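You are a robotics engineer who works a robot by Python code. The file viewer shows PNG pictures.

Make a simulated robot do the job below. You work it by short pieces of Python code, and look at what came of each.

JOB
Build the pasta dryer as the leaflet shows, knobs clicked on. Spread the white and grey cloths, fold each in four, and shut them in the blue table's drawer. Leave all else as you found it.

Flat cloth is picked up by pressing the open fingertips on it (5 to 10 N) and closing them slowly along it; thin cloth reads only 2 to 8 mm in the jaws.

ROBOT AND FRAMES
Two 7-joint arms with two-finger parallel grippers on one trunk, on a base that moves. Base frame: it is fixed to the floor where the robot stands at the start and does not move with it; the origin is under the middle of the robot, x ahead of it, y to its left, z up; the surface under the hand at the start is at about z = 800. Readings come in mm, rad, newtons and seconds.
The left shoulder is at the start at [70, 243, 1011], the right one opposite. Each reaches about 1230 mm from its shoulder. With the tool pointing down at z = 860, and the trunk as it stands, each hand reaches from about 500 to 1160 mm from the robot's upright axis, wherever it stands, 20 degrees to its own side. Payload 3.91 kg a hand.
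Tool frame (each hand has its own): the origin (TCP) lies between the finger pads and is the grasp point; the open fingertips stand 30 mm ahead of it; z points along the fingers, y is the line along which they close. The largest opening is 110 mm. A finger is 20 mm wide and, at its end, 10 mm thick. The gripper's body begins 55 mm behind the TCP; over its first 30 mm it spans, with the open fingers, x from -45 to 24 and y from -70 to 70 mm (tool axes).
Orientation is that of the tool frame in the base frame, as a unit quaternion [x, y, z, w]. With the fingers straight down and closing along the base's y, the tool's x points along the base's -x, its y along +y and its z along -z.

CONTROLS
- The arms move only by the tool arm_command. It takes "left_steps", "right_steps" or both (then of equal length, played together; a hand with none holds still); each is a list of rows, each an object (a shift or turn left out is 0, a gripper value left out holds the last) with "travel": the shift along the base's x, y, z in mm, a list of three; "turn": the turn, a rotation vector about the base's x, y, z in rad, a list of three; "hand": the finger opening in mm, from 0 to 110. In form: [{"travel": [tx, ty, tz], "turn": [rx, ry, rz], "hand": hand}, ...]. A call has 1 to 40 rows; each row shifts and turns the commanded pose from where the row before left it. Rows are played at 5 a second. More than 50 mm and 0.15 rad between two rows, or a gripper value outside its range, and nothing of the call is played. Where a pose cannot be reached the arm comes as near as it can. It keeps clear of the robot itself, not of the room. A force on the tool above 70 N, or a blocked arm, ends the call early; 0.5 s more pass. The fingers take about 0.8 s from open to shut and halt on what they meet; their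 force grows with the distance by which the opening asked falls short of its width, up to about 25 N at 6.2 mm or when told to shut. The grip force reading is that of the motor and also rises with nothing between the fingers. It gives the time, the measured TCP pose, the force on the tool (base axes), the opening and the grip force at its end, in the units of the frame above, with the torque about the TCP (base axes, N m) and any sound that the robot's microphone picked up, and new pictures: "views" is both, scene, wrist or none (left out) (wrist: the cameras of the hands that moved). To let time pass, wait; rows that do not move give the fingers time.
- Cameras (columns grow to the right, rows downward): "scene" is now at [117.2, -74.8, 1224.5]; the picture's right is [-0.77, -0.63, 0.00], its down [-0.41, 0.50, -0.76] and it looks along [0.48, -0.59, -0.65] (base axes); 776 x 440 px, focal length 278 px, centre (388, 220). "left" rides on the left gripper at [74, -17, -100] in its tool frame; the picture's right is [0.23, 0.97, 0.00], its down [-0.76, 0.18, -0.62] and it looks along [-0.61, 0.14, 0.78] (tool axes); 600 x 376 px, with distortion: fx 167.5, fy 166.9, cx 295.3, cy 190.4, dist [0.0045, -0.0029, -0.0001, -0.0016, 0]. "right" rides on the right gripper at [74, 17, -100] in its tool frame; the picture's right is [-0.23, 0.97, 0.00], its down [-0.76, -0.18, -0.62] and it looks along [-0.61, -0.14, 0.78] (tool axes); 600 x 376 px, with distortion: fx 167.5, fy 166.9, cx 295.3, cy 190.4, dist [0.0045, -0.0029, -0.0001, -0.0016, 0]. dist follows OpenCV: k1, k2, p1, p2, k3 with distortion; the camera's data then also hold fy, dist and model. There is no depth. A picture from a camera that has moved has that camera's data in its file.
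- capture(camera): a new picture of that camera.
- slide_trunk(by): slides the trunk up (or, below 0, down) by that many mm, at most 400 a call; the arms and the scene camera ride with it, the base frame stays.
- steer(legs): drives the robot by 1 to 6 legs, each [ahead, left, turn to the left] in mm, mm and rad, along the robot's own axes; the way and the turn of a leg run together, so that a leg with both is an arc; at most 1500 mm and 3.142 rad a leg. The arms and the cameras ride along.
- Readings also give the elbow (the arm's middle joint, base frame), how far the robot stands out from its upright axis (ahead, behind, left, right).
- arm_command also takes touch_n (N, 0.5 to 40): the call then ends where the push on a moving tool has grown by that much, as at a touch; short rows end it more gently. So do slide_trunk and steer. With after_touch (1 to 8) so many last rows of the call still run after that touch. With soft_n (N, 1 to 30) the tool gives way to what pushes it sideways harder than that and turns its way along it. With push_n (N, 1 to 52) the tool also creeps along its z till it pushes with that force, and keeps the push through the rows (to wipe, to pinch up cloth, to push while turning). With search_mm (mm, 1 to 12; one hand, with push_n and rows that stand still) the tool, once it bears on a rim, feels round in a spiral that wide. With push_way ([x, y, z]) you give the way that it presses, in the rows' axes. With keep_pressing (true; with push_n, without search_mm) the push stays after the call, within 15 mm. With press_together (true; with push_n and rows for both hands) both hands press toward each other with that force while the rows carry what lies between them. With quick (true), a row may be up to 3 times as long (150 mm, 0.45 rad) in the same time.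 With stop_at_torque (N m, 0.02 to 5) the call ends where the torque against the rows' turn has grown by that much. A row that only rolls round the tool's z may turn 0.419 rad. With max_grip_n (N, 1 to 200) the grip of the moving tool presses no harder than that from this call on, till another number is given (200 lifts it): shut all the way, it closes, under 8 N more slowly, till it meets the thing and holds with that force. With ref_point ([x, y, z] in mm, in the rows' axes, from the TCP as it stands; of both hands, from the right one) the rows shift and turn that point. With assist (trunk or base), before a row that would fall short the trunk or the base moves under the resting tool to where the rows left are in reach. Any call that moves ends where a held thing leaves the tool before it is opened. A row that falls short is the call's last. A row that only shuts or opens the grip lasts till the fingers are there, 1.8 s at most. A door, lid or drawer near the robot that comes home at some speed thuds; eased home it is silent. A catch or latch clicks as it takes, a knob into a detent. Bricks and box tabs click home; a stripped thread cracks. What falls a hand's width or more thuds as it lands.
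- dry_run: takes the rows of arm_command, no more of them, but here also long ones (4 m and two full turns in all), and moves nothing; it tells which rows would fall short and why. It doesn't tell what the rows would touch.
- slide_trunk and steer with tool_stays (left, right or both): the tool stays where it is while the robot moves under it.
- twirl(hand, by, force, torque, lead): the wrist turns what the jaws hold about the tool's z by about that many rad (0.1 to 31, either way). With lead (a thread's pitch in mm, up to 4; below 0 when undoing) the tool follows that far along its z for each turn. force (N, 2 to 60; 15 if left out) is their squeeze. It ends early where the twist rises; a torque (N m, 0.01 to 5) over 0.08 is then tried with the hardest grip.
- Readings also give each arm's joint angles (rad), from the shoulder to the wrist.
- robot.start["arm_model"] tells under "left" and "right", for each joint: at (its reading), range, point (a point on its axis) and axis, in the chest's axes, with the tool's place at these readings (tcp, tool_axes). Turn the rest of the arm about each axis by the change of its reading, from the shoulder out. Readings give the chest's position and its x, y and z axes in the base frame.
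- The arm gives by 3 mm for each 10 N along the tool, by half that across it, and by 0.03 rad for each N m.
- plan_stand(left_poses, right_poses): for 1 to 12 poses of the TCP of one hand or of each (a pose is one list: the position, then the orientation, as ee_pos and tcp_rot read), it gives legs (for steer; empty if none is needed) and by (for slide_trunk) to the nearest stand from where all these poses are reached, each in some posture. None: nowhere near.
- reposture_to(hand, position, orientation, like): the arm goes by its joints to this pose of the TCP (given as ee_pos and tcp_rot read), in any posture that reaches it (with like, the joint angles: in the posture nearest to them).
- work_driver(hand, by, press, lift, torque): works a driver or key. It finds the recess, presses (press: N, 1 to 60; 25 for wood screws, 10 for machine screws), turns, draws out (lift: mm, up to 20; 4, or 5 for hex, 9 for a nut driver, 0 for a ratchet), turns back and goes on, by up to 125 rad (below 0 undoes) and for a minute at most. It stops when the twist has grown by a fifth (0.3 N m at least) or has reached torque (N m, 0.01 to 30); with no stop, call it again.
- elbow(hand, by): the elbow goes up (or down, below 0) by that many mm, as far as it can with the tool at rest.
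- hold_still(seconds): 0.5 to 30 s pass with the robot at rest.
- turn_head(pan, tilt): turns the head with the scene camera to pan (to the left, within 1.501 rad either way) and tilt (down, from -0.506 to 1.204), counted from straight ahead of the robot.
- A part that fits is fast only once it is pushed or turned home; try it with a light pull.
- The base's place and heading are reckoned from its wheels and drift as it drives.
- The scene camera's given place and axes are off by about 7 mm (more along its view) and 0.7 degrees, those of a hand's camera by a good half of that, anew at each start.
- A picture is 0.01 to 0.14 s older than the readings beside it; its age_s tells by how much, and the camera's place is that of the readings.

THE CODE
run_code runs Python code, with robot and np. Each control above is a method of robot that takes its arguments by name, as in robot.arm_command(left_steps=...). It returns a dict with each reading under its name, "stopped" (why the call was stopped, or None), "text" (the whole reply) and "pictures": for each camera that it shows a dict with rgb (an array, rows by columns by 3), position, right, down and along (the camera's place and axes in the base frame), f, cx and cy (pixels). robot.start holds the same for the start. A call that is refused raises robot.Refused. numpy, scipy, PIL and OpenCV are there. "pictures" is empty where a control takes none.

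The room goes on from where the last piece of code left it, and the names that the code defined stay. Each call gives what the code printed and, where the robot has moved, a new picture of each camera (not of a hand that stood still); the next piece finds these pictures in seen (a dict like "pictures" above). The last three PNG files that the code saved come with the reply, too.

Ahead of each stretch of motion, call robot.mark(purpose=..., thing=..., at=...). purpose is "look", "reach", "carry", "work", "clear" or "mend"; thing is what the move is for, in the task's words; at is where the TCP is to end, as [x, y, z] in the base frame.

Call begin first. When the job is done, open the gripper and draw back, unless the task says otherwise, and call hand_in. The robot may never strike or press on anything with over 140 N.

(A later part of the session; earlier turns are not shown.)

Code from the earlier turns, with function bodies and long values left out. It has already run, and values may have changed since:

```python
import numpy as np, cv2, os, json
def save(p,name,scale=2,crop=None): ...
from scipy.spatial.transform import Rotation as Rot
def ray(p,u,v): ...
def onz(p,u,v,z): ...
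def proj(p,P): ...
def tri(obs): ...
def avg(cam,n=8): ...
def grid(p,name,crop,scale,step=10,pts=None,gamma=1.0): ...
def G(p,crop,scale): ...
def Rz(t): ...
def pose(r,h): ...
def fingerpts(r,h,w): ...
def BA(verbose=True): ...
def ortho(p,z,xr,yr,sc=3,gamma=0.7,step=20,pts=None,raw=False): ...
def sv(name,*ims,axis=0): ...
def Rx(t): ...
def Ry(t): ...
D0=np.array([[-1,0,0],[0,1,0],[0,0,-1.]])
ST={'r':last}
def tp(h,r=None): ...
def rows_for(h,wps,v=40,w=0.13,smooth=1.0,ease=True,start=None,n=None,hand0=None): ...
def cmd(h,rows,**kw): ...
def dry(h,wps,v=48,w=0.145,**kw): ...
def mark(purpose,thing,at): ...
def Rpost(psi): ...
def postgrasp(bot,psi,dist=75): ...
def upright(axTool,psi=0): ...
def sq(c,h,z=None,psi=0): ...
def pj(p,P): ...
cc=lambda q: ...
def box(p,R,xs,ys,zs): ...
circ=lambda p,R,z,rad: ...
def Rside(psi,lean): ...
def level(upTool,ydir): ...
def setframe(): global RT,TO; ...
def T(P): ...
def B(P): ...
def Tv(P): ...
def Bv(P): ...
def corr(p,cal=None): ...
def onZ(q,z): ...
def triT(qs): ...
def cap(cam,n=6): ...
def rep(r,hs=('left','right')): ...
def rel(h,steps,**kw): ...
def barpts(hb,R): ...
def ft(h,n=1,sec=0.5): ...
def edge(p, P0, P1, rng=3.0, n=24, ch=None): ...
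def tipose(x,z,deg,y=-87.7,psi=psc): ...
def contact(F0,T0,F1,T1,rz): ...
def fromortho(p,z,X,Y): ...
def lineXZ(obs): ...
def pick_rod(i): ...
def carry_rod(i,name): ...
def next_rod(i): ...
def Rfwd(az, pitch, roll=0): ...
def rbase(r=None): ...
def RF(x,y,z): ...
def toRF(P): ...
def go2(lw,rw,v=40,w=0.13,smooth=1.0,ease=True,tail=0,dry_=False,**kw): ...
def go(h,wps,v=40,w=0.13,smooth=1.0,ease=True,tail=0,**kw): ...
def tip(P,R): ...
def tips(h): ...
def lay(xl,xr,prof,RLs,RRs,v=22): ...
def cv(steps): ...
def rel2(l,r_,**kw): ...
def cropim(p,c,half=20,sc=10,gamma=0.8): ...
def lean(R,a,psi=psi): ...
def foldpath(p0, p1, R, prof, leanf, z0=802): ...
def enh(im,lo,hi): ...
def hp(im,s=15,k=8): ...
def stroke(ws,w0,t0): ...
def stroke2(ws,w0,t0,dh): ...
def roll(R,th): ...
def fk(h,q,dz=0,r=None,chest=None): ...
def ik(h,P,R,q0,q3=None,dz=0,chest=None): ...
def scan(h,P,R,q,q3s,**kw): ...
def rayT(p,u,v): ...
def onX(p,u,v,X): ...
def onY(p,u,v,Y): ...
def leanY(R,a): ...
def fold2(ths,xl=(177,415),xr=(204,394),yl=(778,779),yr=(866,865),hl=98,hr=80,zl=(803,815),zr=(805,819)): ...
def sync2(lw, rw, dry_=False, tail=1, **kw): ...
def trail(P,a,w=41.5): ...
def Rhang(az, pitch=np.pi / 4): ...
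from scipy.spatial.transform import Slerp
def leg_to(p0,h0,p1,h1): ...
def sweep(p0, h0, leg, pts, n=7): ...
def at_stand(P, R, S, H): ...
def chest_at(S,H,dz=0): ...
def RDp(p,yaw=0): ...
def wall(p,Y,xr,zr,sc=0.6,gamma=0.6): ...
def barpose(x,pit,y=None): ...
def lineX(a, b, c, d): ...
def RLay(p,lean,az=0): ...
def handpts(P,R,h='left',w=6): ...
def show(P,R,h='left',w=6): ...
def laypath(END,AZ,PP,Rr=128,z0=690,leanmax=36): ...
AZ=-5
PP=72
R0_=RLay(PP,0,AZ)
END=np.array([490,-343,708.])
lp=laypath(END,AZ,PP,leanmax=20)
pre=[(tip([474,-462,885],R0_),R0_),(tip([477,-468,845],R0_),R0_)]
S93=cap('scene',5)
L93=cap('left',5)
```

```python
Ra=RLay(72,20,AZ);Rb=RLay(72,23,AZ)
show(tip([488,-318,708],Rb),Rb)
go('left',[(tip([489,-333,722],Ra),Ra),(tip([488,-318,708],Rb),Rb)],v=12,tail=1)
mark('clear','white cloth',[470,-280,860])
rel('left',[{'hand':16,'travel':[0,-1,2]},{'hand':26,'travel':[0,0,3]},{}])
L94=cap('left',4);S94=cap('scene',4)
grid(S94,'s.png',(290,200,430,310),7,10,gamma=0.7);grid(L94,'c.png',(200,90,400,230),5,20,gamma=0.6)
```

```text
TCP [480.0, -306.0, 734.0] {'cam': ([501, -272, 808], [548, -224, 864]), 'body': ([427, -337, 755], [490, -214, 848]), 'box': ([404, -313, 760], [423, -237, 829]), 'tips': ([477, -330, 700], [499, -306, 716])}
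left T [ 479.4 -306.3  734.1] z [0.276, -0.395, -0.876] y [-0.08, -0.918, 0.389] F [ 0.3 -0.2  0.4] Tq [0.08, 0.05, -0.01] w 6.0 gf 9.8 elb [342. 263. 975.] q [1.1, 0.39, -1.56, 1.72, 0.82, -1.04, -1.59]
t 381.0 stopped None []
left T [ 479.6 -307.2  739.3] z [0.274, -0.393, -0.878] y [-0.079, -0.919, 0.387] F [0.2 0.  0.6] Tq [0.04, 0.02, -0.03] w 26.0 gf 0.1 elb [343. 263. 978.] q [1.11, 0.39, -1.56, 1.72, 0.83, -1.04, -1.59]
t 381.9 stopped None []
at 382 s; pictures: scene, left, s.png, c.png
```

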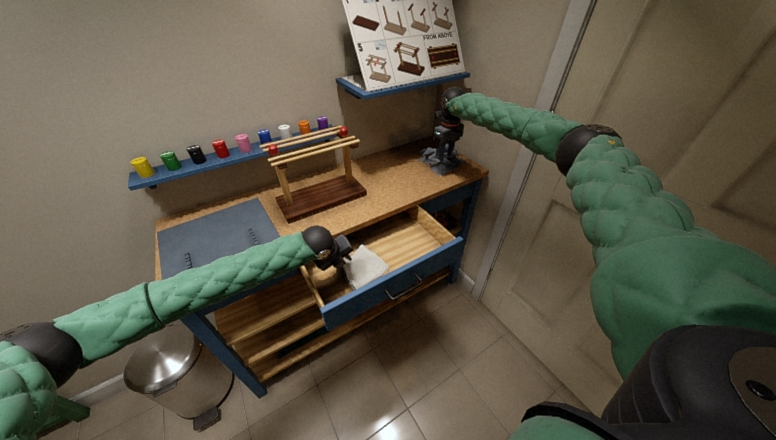

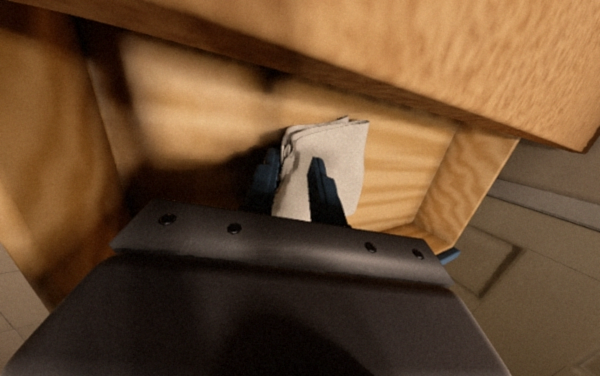

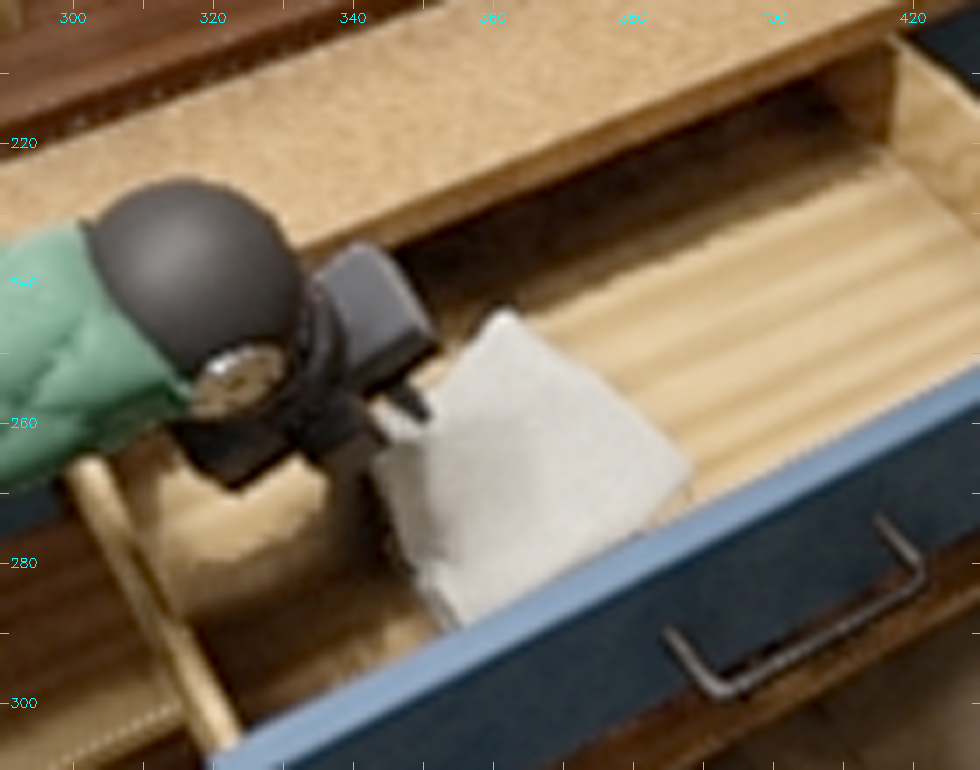

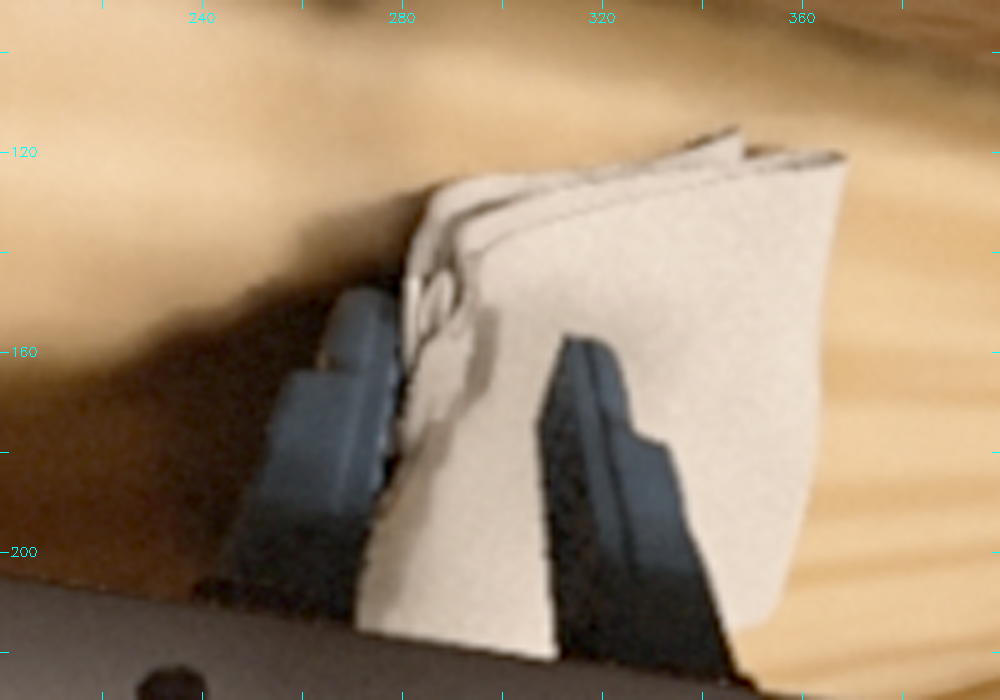

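```python
wps=[(tip([488,-300,716],RLay(72,14,AZ)),RLay(72,14,AZ)),(tip([487,-277,716],RLay(72,4,AZ)),RLay(72,4,AZ)),(tip([484,-268,735],RLay(72,0,AZ)),RLay(72,0,AZ)),(tip([455,-270,830],RLay(68,0,AZ)),RLay(68,0,AZ))]
for P,R in wps: show(P,R,w=26)
go('left',wps,v=16,w=0.1,tail=1)
L95=cap('left',6);S95=cap('scene',6)
sv('a.png',ortho(L95,697,(330,560),(-520,-230),3,step=20,gamma=0.7))
grid(S95,'s.png',(290,200,430,310),7,10,gamma=0.7)
```

```text
TCP [479.0, -292.0, 744.0] {'cam': ([499, -273, 828], [546, -229, 880]), 'body': ([426, -334, 776], [489, -211, 854]), 'box': ([402, -306, 776], [423, -235, 839]), 'tips': ([477, -322, 707], [499, -278, 725])}
TCP [478.0, -274.0, 744.0] {'cam': ([495, -273, 837], [544, -232, 885]), 'body': ([423, -328, 788], [487, -206, 847]), 'box': ([399, -296, 783], [421, -231, 837]), 'tips': ([476, -300, 711], [498, -254, 721])}
TCP [475.0, -267.0, 764.0] {'cam': ([491, -274, 859], [540, -234, 904]), 'body': ([419, -325, 811], [483, -205, 863]), 'box': ([396, -292, 804], [417, -231, 854]), 'tips': ([473, -292, 732], [495, -244, 738])}
TCP [444.0, -269.0, 858.0] {'cam': ([451, -275, 955], [501, -235, 1002]), 'body': ([382, -327, 902], [448, -206, 956]), 'box': ([359, -293, 894], [384, -232, 943]), 'tips': ([444, -294, 826], [466, -246, 834])}
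left T [ 444.3 -269.   858. ] z [0.373, -0.031, -0.927] y [-0.089, -0.996, -0.002] F [ 0.4 -0.1  0.2] Tq [0.02, 0.05, -0.01] w 26.0 gf 0.1 elb [ 384.  241. 1081.] q [1.33, 0.36, -1.62, 1.9, 0.92, -1.52, -1.52]
t 384.7 stopped None []
at 385 s; pictures: scene, left, a.png, s.png
```

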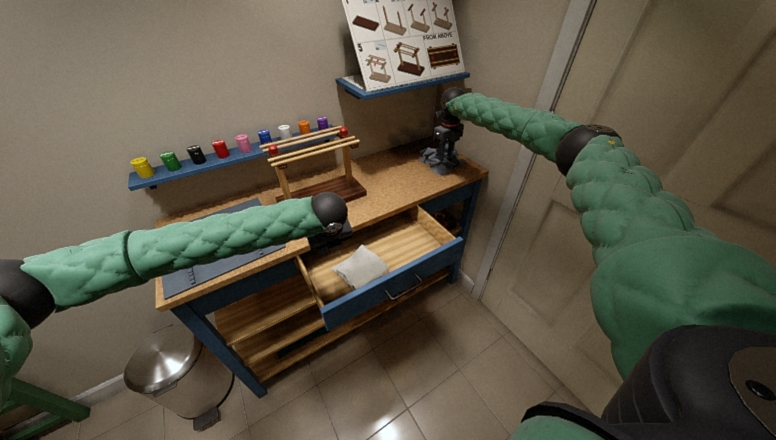

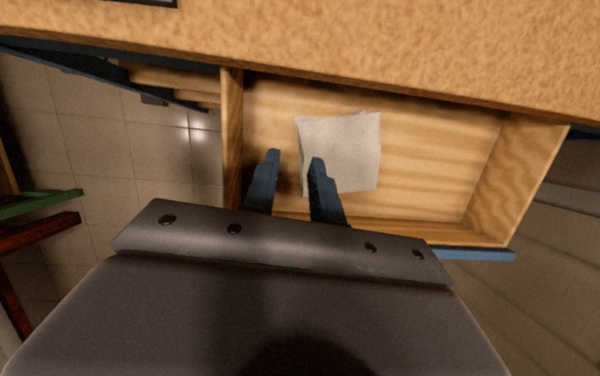

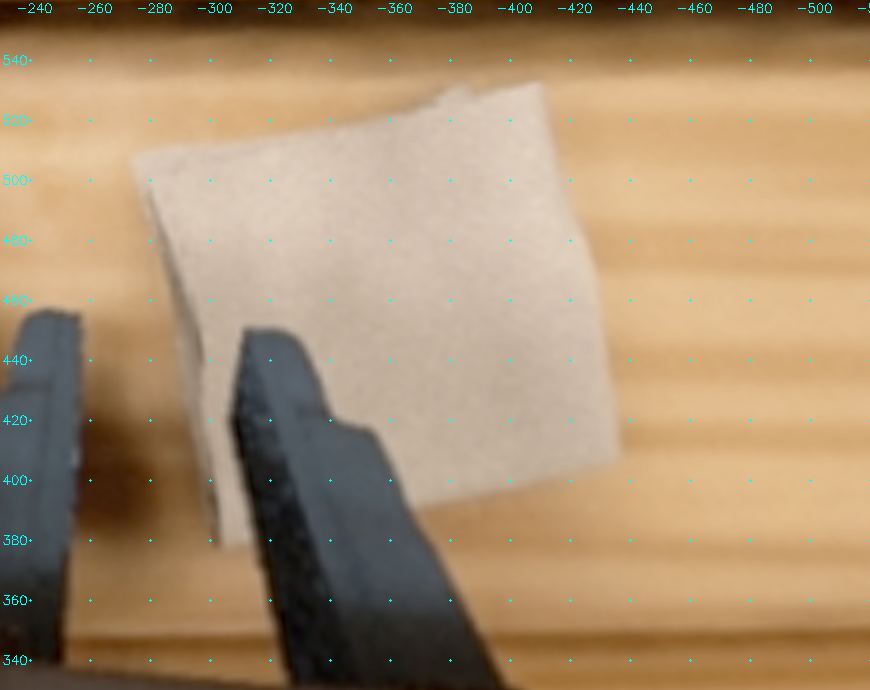

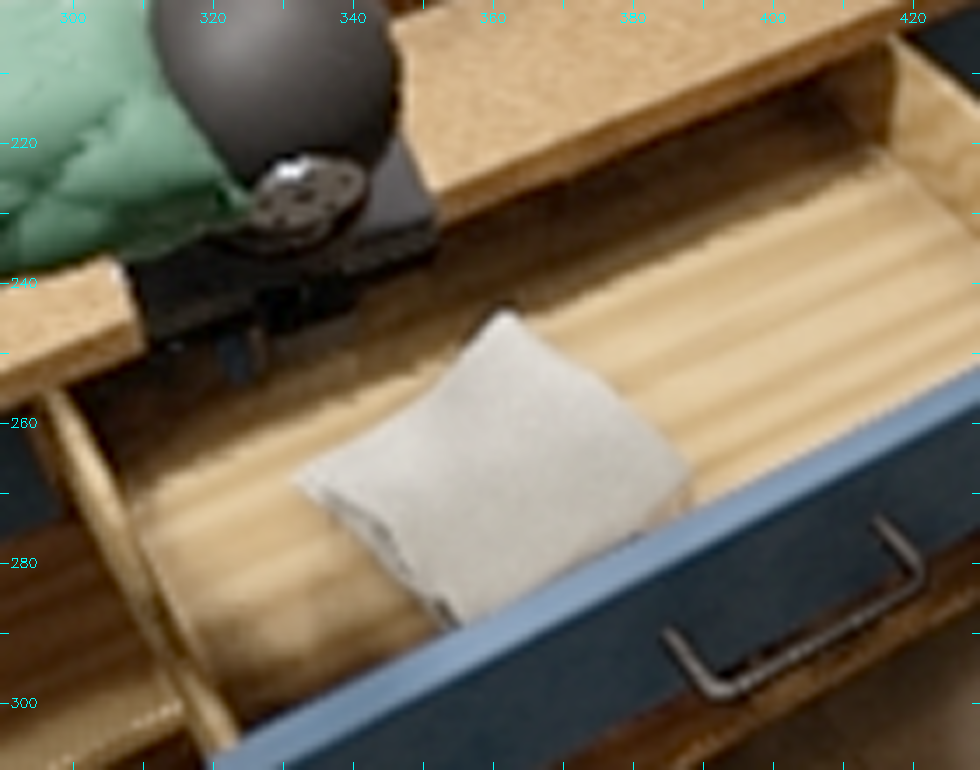

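```python
RG=Rz(np.radians(181))@D0
mark('reach','grey cloth corner',[633,-847,833])
go('right',[(tip([632,-846,835],RG),RG,36),(tip([633,-847,809],RG),RG,36)],v=25)
rel('right',[{}]*5,push_n=7)
R96=cap('right',3)
rel('right',[{'hand':w} for w in(32,27,22,17,12,7,0)]+[{},{},{}],push_n=7)
R97=cap('right',3)
grid(R96,'a.png',(210,70,390,210),5,20,gamma=0.45);grid(R97,'b.png',(210,70,390,210),5,20,gamma=0.45)
```

```text
right T [ 632.5 -846.   839.6] z [0.002, -0.004, -1.0] y [0.016, -1.0, 0.004] F [-0.5  0.6 -0.2] Tq [-0.11, -0.05, 0.01] w 37.0 gf 0.1 elb [ 137. -739. 1120.] q [1.34, 0.8, -1.46, 0.81, -1.66, 1.41, -0.15]
t 386.1 stopped None []
right T [ 632.6 -846.4  831.7] z [0.002, 0.0, -1.0] y [0.016, -1.0, -0.0] F [-1.2  2.2  9.5] Tq [-0.04, -0.04, 0.0] w 34.5 gf 2.6 elb [ 140. -736. 1115.] q [1.33, 0.79, -1.46, 0.79, -1.65, 1.4, -0.16]
t 387.5 stopped None []
right T [ 633.  -847.7  831.7] z [-0.0, 0.002, -1.0] y [0.014, -1.0, -0.002] F [-2.1  0.5  7.3] Tq [-0.1, -0.05, 0.0] w 2.5 gf 25.2 elb [ 141. -734. 1115.] q [1.33, 0.79, -1.46, 0.78, -1.65, 1.4, -0.16]
t 391.5 stopped None []
at 392 s; pictures: scene, right, a.png, b.png
```

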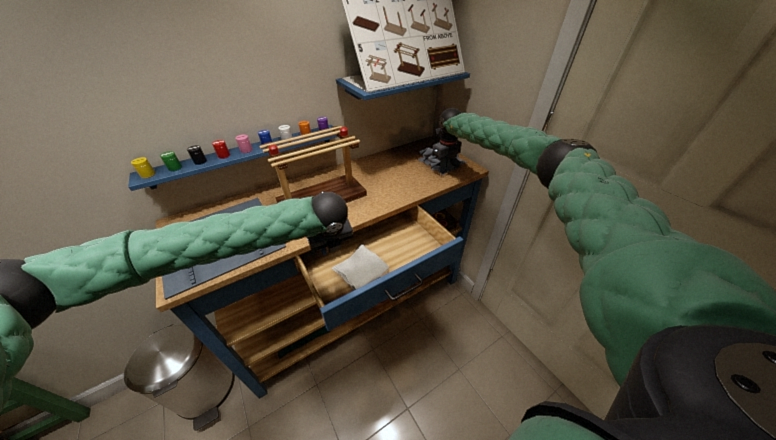

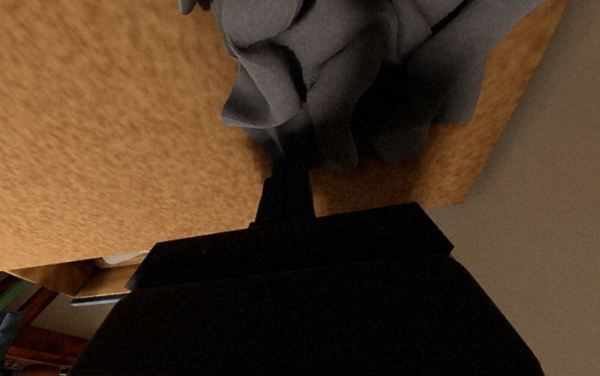

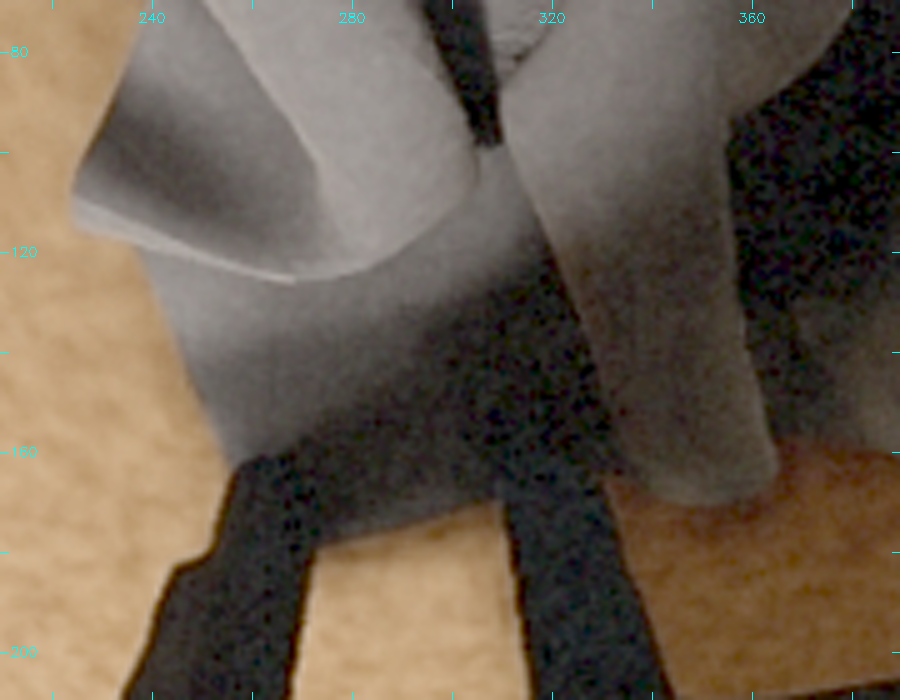

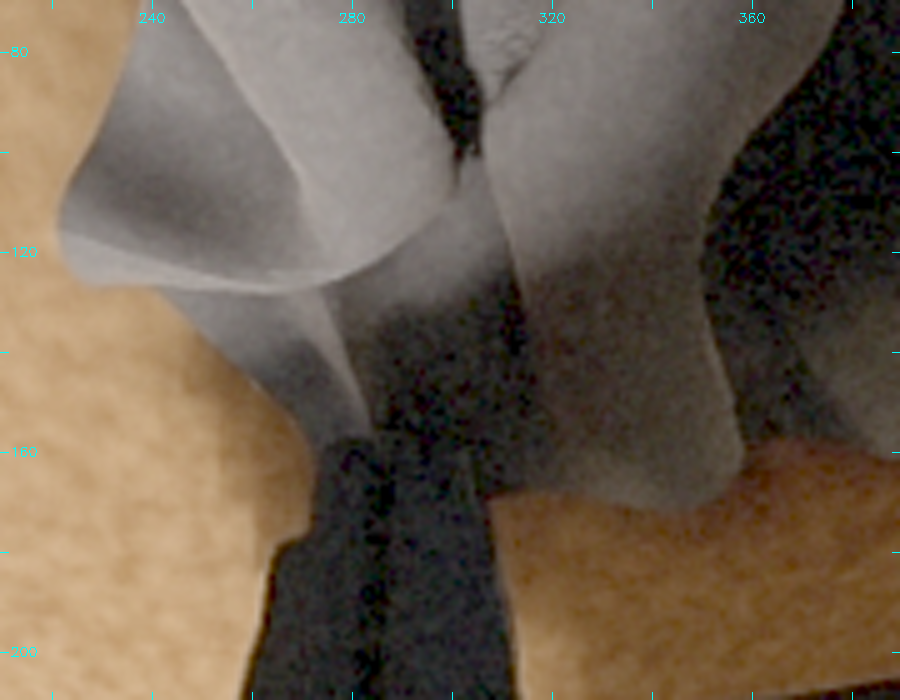

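```python
o,hd=rbase()
def yawR(d): return Rz(np.radians(d))@D0
Pc=RF(510,-200,1275)
rw=[(tip([626,-846,840],RG),RG),(tip([580,-835,930],RG),yawR(186)),(tip([520,-795,1060],RG),yawR(205)),(tip([440,-680,1200],RG),yawR(255)),(tip([330,-500,1270],RG),yawR(315)),(tip(Pc,RG),yawR(np.degrees(hd)+375))]
RLw=Rfwd(hd-np.radians(98),np.radians(15))
Rl=tp('left')[1];sl=Slerp([0,1],Rot.from_matrix([Rl,RLw]))
lw=[(np.array([420,-200,950.]),sl(0.3).as_matrix(),40),(tip(RF(540,110,1020),RLw),RLw,50)]
go2(lw,rw,v=32,w=0.13,dry_=True)
mark('carry','grey cloth',tip(Pc,RG))
go2(lw,rw,v=32,w=0.13,tail=2)
print(ST['r']['stands out'])
```

```text
32 every row is in reach
left T [ 316.6  -11.2 1027.9] z [-0.256, -0.929, -0.268] y [0.964, -0.265, -0.003] F [-0.2  0.9  0.6] Tq [0.07, -0.03, 0.05] w 49.0 gf 0.1 elb [ 115.  600. 1025.] q [0.71, 1.12, -0.86, 2.27, 2.28, -0.81, -1.09]
right T [ 236.9 -341.5 1302. ] z [-0.003, 0.008, -1.0] y [-0.124, 0.992, 0.008] F [-0.4  0.4 -0.1] Tq [-0.09, -0.05, -0.03] w 2.5 gf 25.1 elb [  56. -785. 1335.] q [1.92, 0.95, -1.29, 2.25, -1.04, 1.85, -2.0]
t 399.2 stopped None []
[640.0, 270.0, 810.0, 750.0]
at 400 s; pictures: scene, right, left
```

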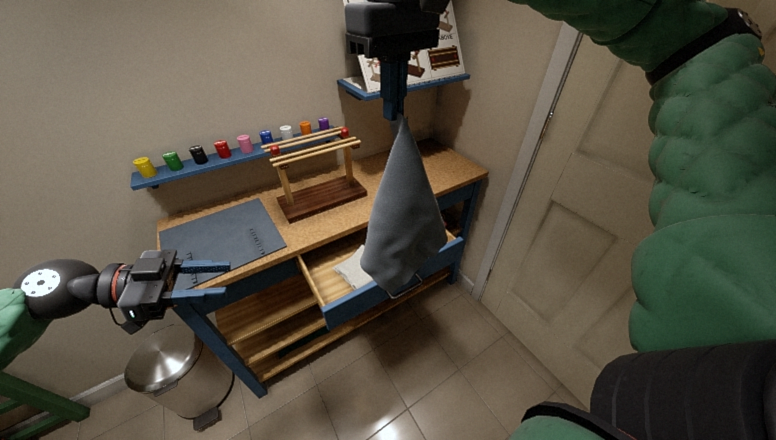

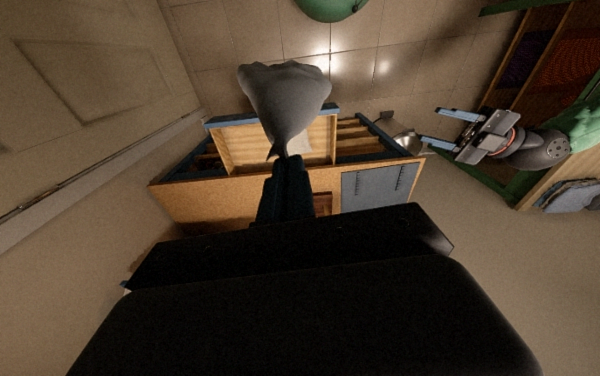

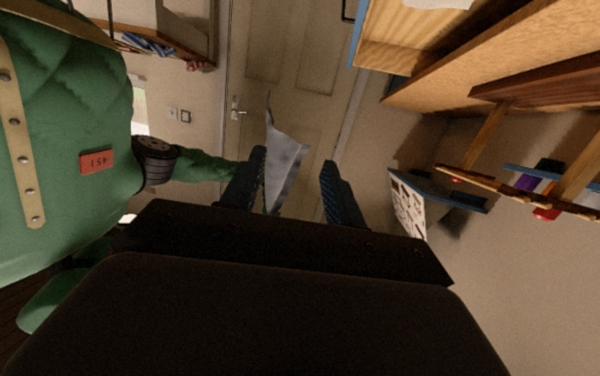

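```python
S98=cap('scene',8);L98=cap('left',8);R98=cap('right',8)
grid(S98,'s.png',(330,100,480,310),4.5,10,gamma=0.55);grid(L98,'a.png',(230,80,350,225),7,10,gamma=0.55);grid(R98,'b.png',(220,45,350,175),7,10,gamma=0.5)
```

```text
at 403 s; pictures: s.png, a.png, b.png
```

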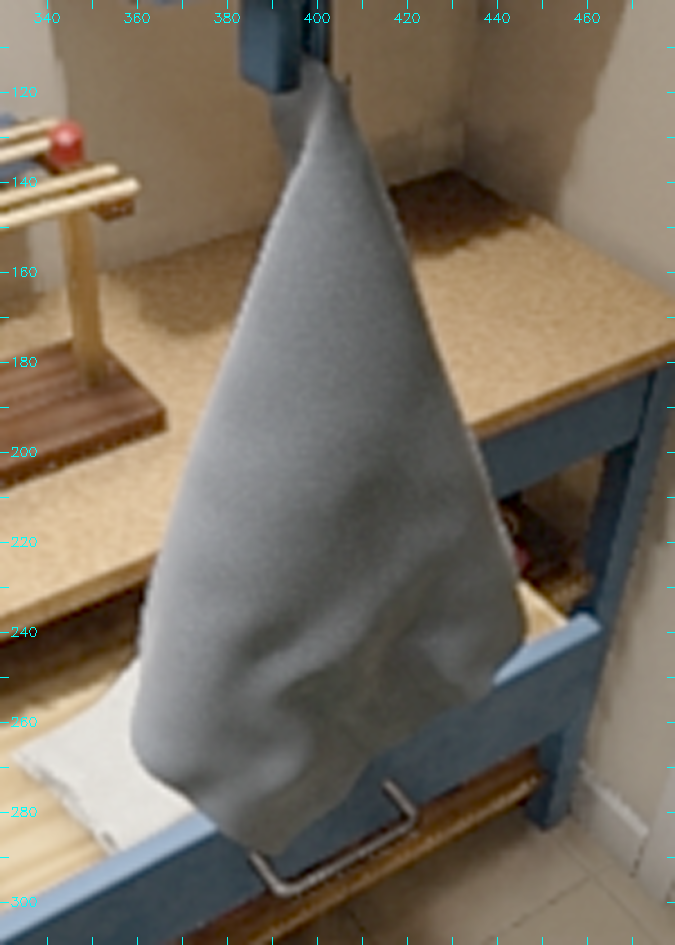

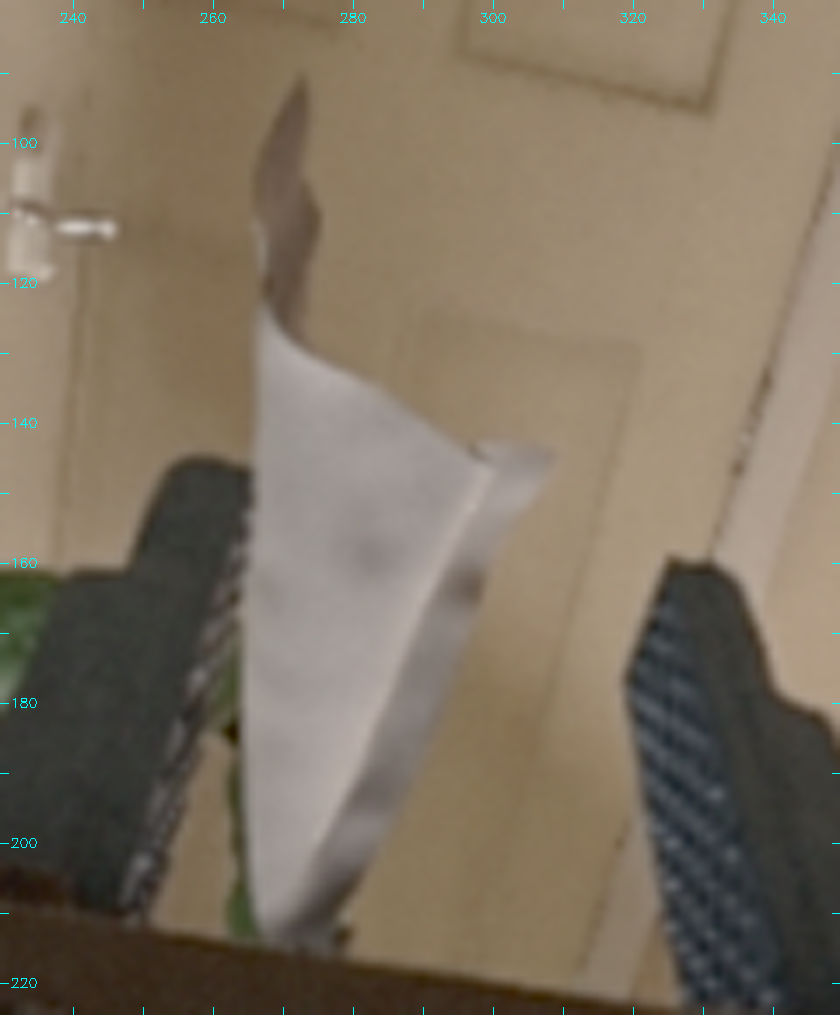

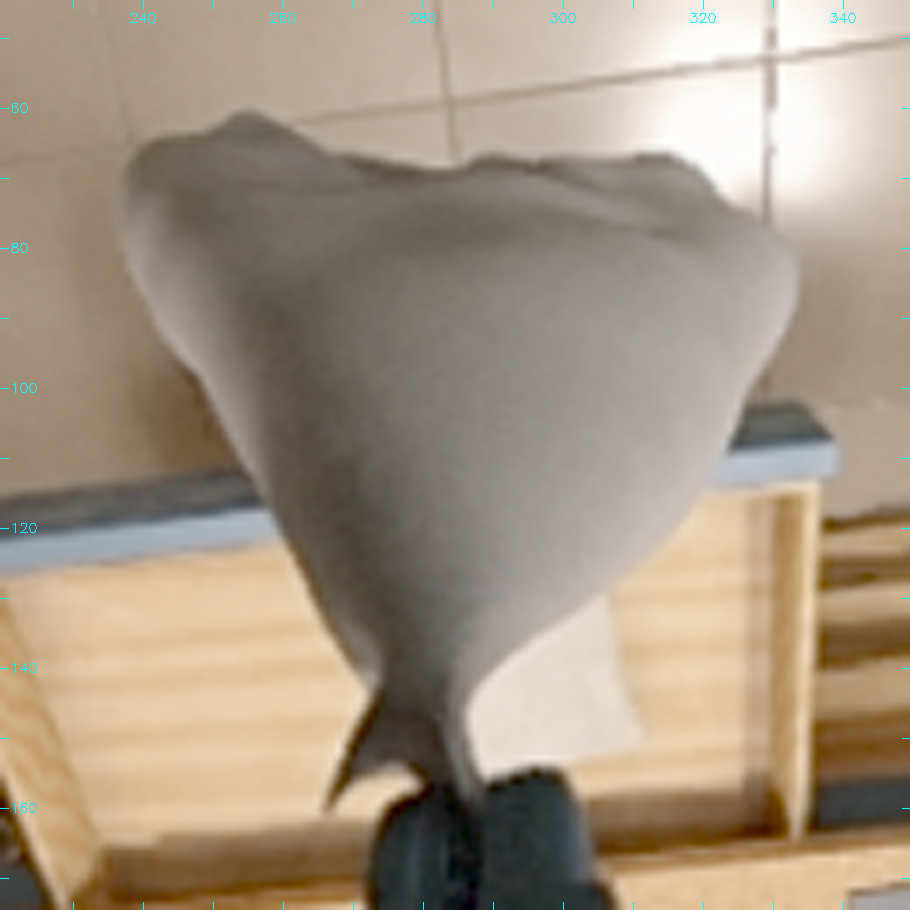

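```python
X,e=triT([(L98,309,144.7),(R98,266.3,161)]);print(X,e,toRF(X),np.linalg.norm(X-tips('right')))
o,d=rayT(L98,300,146);pts=[pj(R98,o+d*t) for t in range(340,520,15)]
for t in range(340,520,15): print(t,toRF(o+d*t).round(),pj(R98,o+d*t).round(1),round(np.linalg.norm(o+d*t-tips('right'))))
grid(R98,'b.png',(245,120,325,175),12,10,gamma=0.45,pts=pts)
print('bottom',triT([(L98,273,90),(S98,390,290)]))
print(toRF(tips('right')))
```

```text
[ 309.3 -406.3 1055.8] [array([7.5, 7. ]), array([ -1.3, -14.1])] [ 589.8 -253.5 1055.8] 237.13874788935073
340 [ 540.  -81. 1029.] [345.2 122.2] 272
355 [ 540.  -96. 1031.] [338.6 122.2] 264
370 [ 539. -111. 1033.] [331.9 122.2] 257
385 [ 539. -126. 1035.] [325.2 122.1] 250
400 [ 539. -140. 1037.] [318.3 122.1] 244
415 [ 539. -155. 1038.] [311.4 122. ] 239
430 [ 539. -170. 1040.] [304.3 122. ] 235
445 [ 539. -185. 1042.] [297.2 121.9] 232
460 [ 539. -200. 1044.] [290.  121.9] 230
475 [ 538. -215. 1046.] [282.8 121.8] 228
490 [ 538. -230. 1048.] [275.4 121.8] 228
505 [ 538. -245. 1050.] [267.9 121.7] 229
bottom (array([ 183.7, -304.6,  935. ]), [array([-0.3, -0.4]), array([-0.1, -0.5])])
[ 509.2 -198.9 1272. ]
at 403 s; pictures: b.png
```

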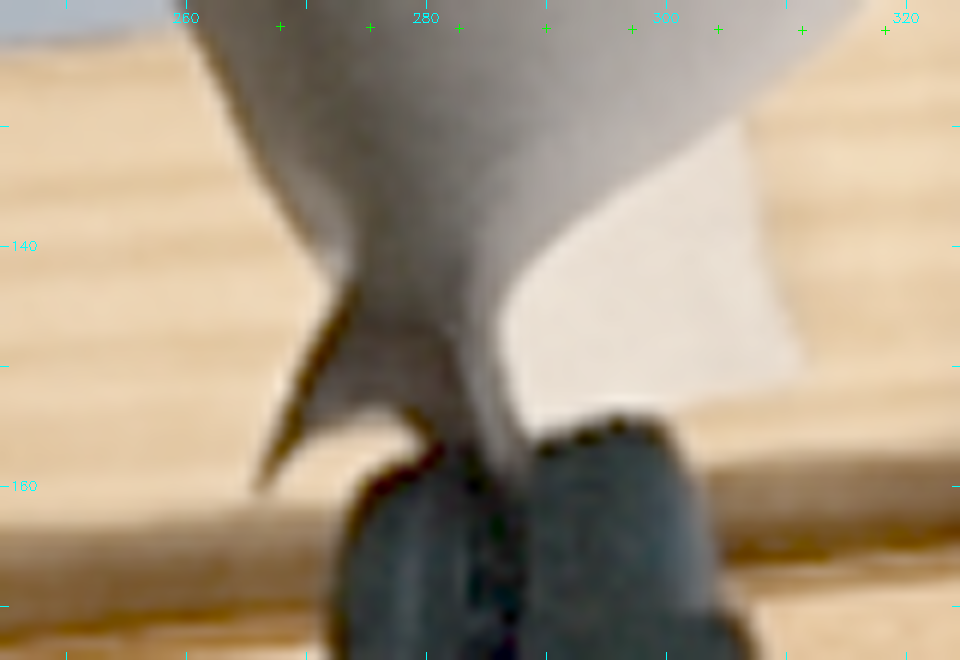

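```python
o,hd=rbase();hdg=np.degrees(hd)
for P,y in (((480,-110,1275),75),((470,-60,1275),85),((460,0,1275),90)):
    q,e=ik('right',tip(RF(*P),D0),yawR(hdg+y),np.array(ST['r']['right_joint angles']));print(P,y,np.round(q,2).tolist(),round(e,3),toRF(fk('right',q)[2][3]).round())
```

```text
(480, -110, 1275) 75 [1.81, 0.74, -1.15, 2.25, -1.04, 1.88, -2.82] 0.0 [ 478. -580. 1323.]
(470, -60, 1275) 85 [1.8, 0.63, -1.14, 2.24, -1.05, 1.88, -2.89] 0.0 [ 515. -530. 1327.]
(460, 0, 1275) 90 [1.81, 0.5, -1.15, 2.2, -1.07, 1.85, -2.89] 0.0 [ 547. -467. 1338.]
at 403 s; pictures: none, as the robot has not moved
```

```python
Rc=yawR(hdg+85);Pc=RF(470,-60,1275)
mark('carry','grey cloth',tip(Pc,Rc))
go('right',[(tip(Pc,Rc),Rc)],v=18,w=0.11,tail=6)
S99=cap('scene',6);L99=cap('left',6);R99=cap('right',6)
grid(S99,'s.png',(220,100,400,340),4,10,gamma=0.55);grid(L99,'a.png',(180,40,360,225),5,10,gamma=0.55);grid(R99,'b.png',(220,45,350,175),7,10,gamma=0.5)
```

```text
right T [ 216.7 -197.6 1304.7] z [-0.001, 0.004, -1.0] y [-0.975, 0.223, 0.002] F [-0.1  0.4 -0.4] Tq [-0.08, -0.02, -0.03] w 2.5 gf 24.7 elb [ 192. -673. 1338.] q [1.83, 0.63, -1.15, 2.25, -1.03, 1.86, -2.88]
t 406.5 stopped None []
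at 409 s; pictures: scene, right, s.png, a.png, b.png
```

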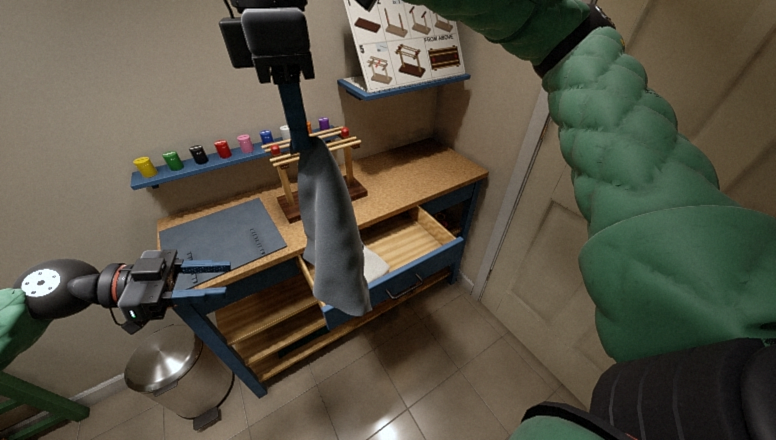

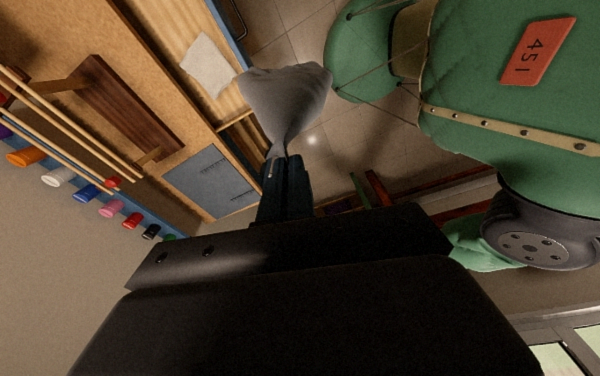

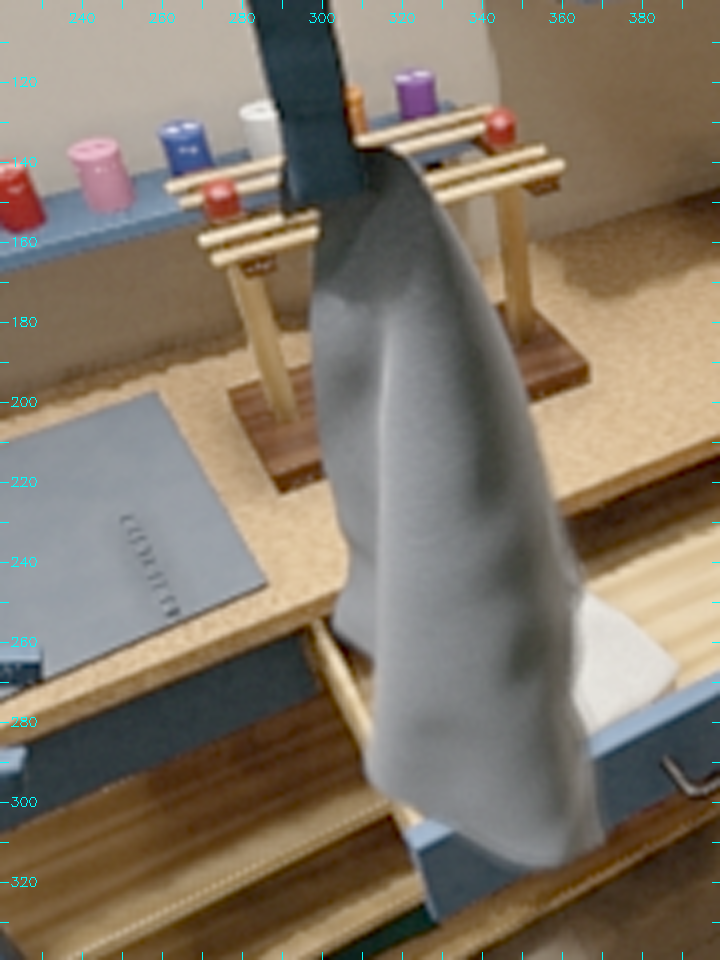

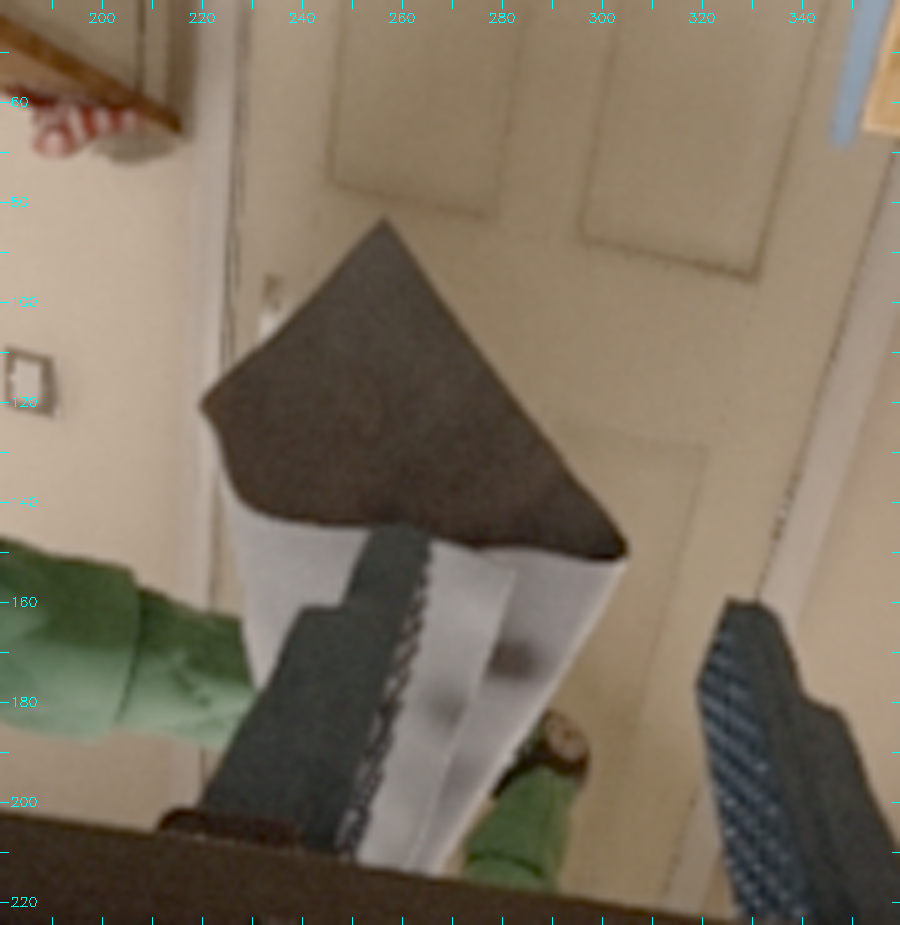

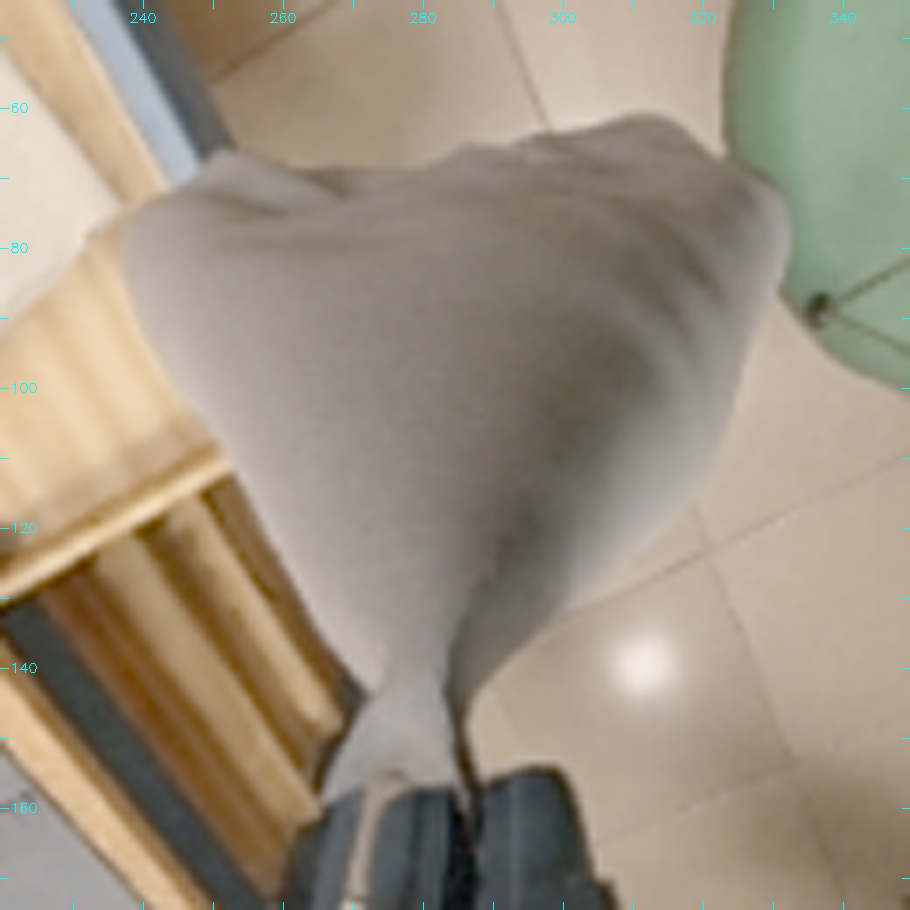

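```python
X,e=triT([(L99,282.5,153.7),(S99,302.7,256)]);print(X,e,toRF(X),np.linalg.norm(X-tips('right')))
o_,d=rayT(S99,313,265)
for t in range(420,620,20): print(t,toRF(o_+d*t).round(),pj(L99,o_+d*t).round(1))
Y,e=triT([(L99,227,138),(S99,312,293)]);print('bulge',toRF(Y),e)
Y,e=triT([(L99,256.5,83.5),(S99,371,308)]);print('bottom',toRF(Y),e)
grid(L99,'a.png',(240,130,320,220),11,10,gamma=0.8)
for uv in ((276,175),(268,200)):
    o_,d=rayT(L99,*uv);print(uv,[(toRF(o_+d*t).round().tolist(),pj(S99,o_+d*t).round().tolist()) for t in (270,290,310,330,350)])
```

```text
[ 266.5 -167.4 1040.9] [array([0.2, 0.3]), array([0.1, 0.3])] [ 515.   -22.6 1040.9] 240.96718471159124
420 [ 424.  -34. 1112.] [228.7 178.6]
440 [ 437.  -35. 1097.] [236.4 172.7]
460 [ 450.  -35. 1082.] [244.4 166.7]
480 [ 464.  -35. 1067.] [252.7 160.5]
500 [ 477.  -35. 1052.] [261.2 154. ]
520 [ 490.  -35. 1037.] [270.1 147.4]
540 [ 504.  -35. 1022.] [279.3 140.4]
560 [ 517.  -36. 1007.] [288.8 133.3]
580 [530. -36. 993.] [298.6 125.8]
600 [544. -36. 978.] [308.8 118.1]
bulge [ 426.   -20.2 1038.6] [array([2.4, 2.2]), array([0.1, 3. ])]
bottom [ 428.6 -117.5  936.9] [array([-0.6, -0.7]), array([-0. , -0.8])]
(276, 175) [([513.0, 2.0, 1071.0], [285.0, 250.0]), ([511.0, -17.0, 1077.0], [295.0, 245.0]), ([509.0, -35.0, 1084.0], [306.0, 240.0]), ([507.0, -54.0, 1090.0], [316.0, 235.0]), ([505.0, -73.0, 1096.0], [327.0, 230.0])]
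(268, 200) [([510.0, 19.0, 1109.0], [268.0, 238.0]), ([508.0, 1.0, 1119.0], [278.0, 232.0]), ([505.0, -16.0, 1128.0], [289.0, 225.0]), ([503.0, -34.0, 1137.0], [299.0, 219.0]), ([501.0, -52.0, 1146.0], [309.0, 212.0])]
at 409 s; pictures: a.png
```

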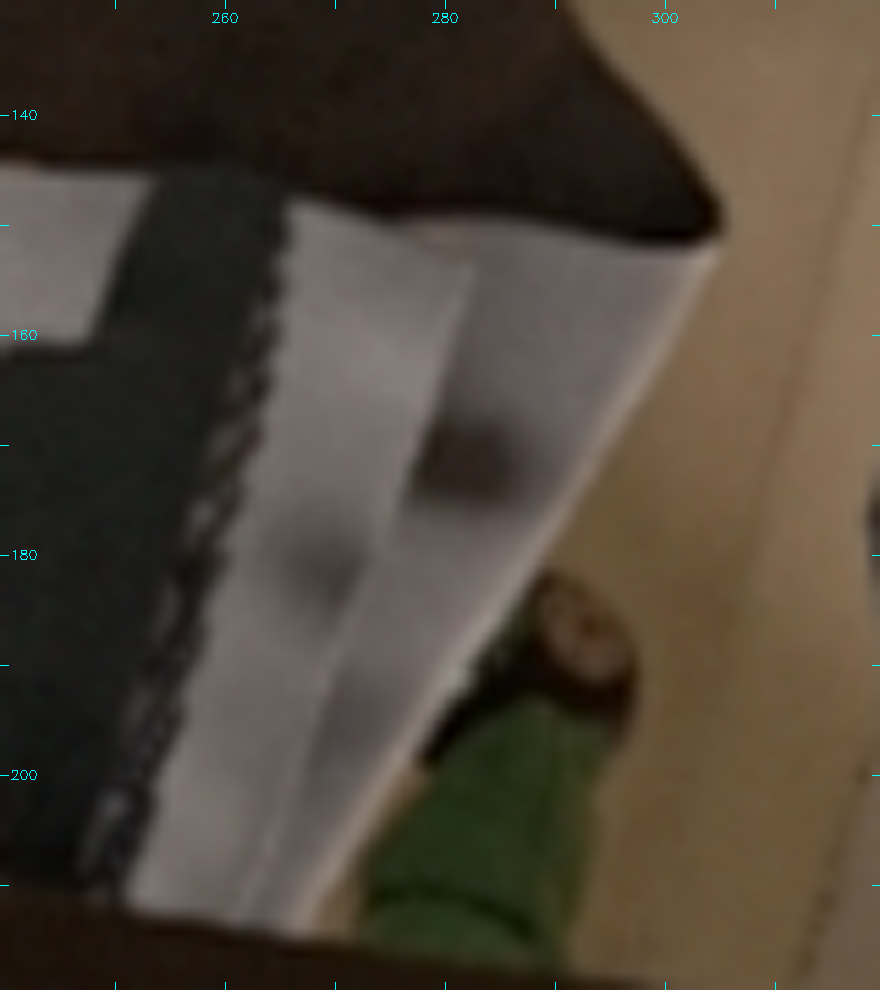

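```python
RLg=Rfwd(hd-np.radians(148),np.radians(10))
TG=RF(498,-32.5,1049)
mark('reach','grey cloth second corner',tip(TG,RLg))
Rmid=Rfwd(hd-np.radians(128),np.radians(12))
go('left',[(tip(RF(565,55,1040),Rmid),Rmid,36),(tip(TG-52*RLg[:,2],RLg),RLg,30)],v=22,w=0.1,tail=2)
S100=cap('scene',5);L100=cap('left',6)
grid(S100,'s.png',(240,190,380,320),6,10,gamma=0.55,pts=[pj(S100,X)]);grid(L100,'a.png',(210,80,370,225),6,10,gamma=0.55,pts=[pj(L100,X),pj(L100,RF(490,-35,1037)),pj(L100,TG)])
```

```text
left T [ 321.8 -142.7 1063.6] z [-0.898, -0.406, -0.168] y [0.412, -0.911, 0.0] F [-0.6  0.6  0.4] Tq [0.04, -0.06, 0.09] w 29.0 gf 0.0 elb [290. 373. 954.] q [0.96, 0.59, -0.99, 1.9, 2.52, -1.55, -1.23]
t 411.8 stopped None []
at 412 s; pictures: scene, left, s.png, a.png
```

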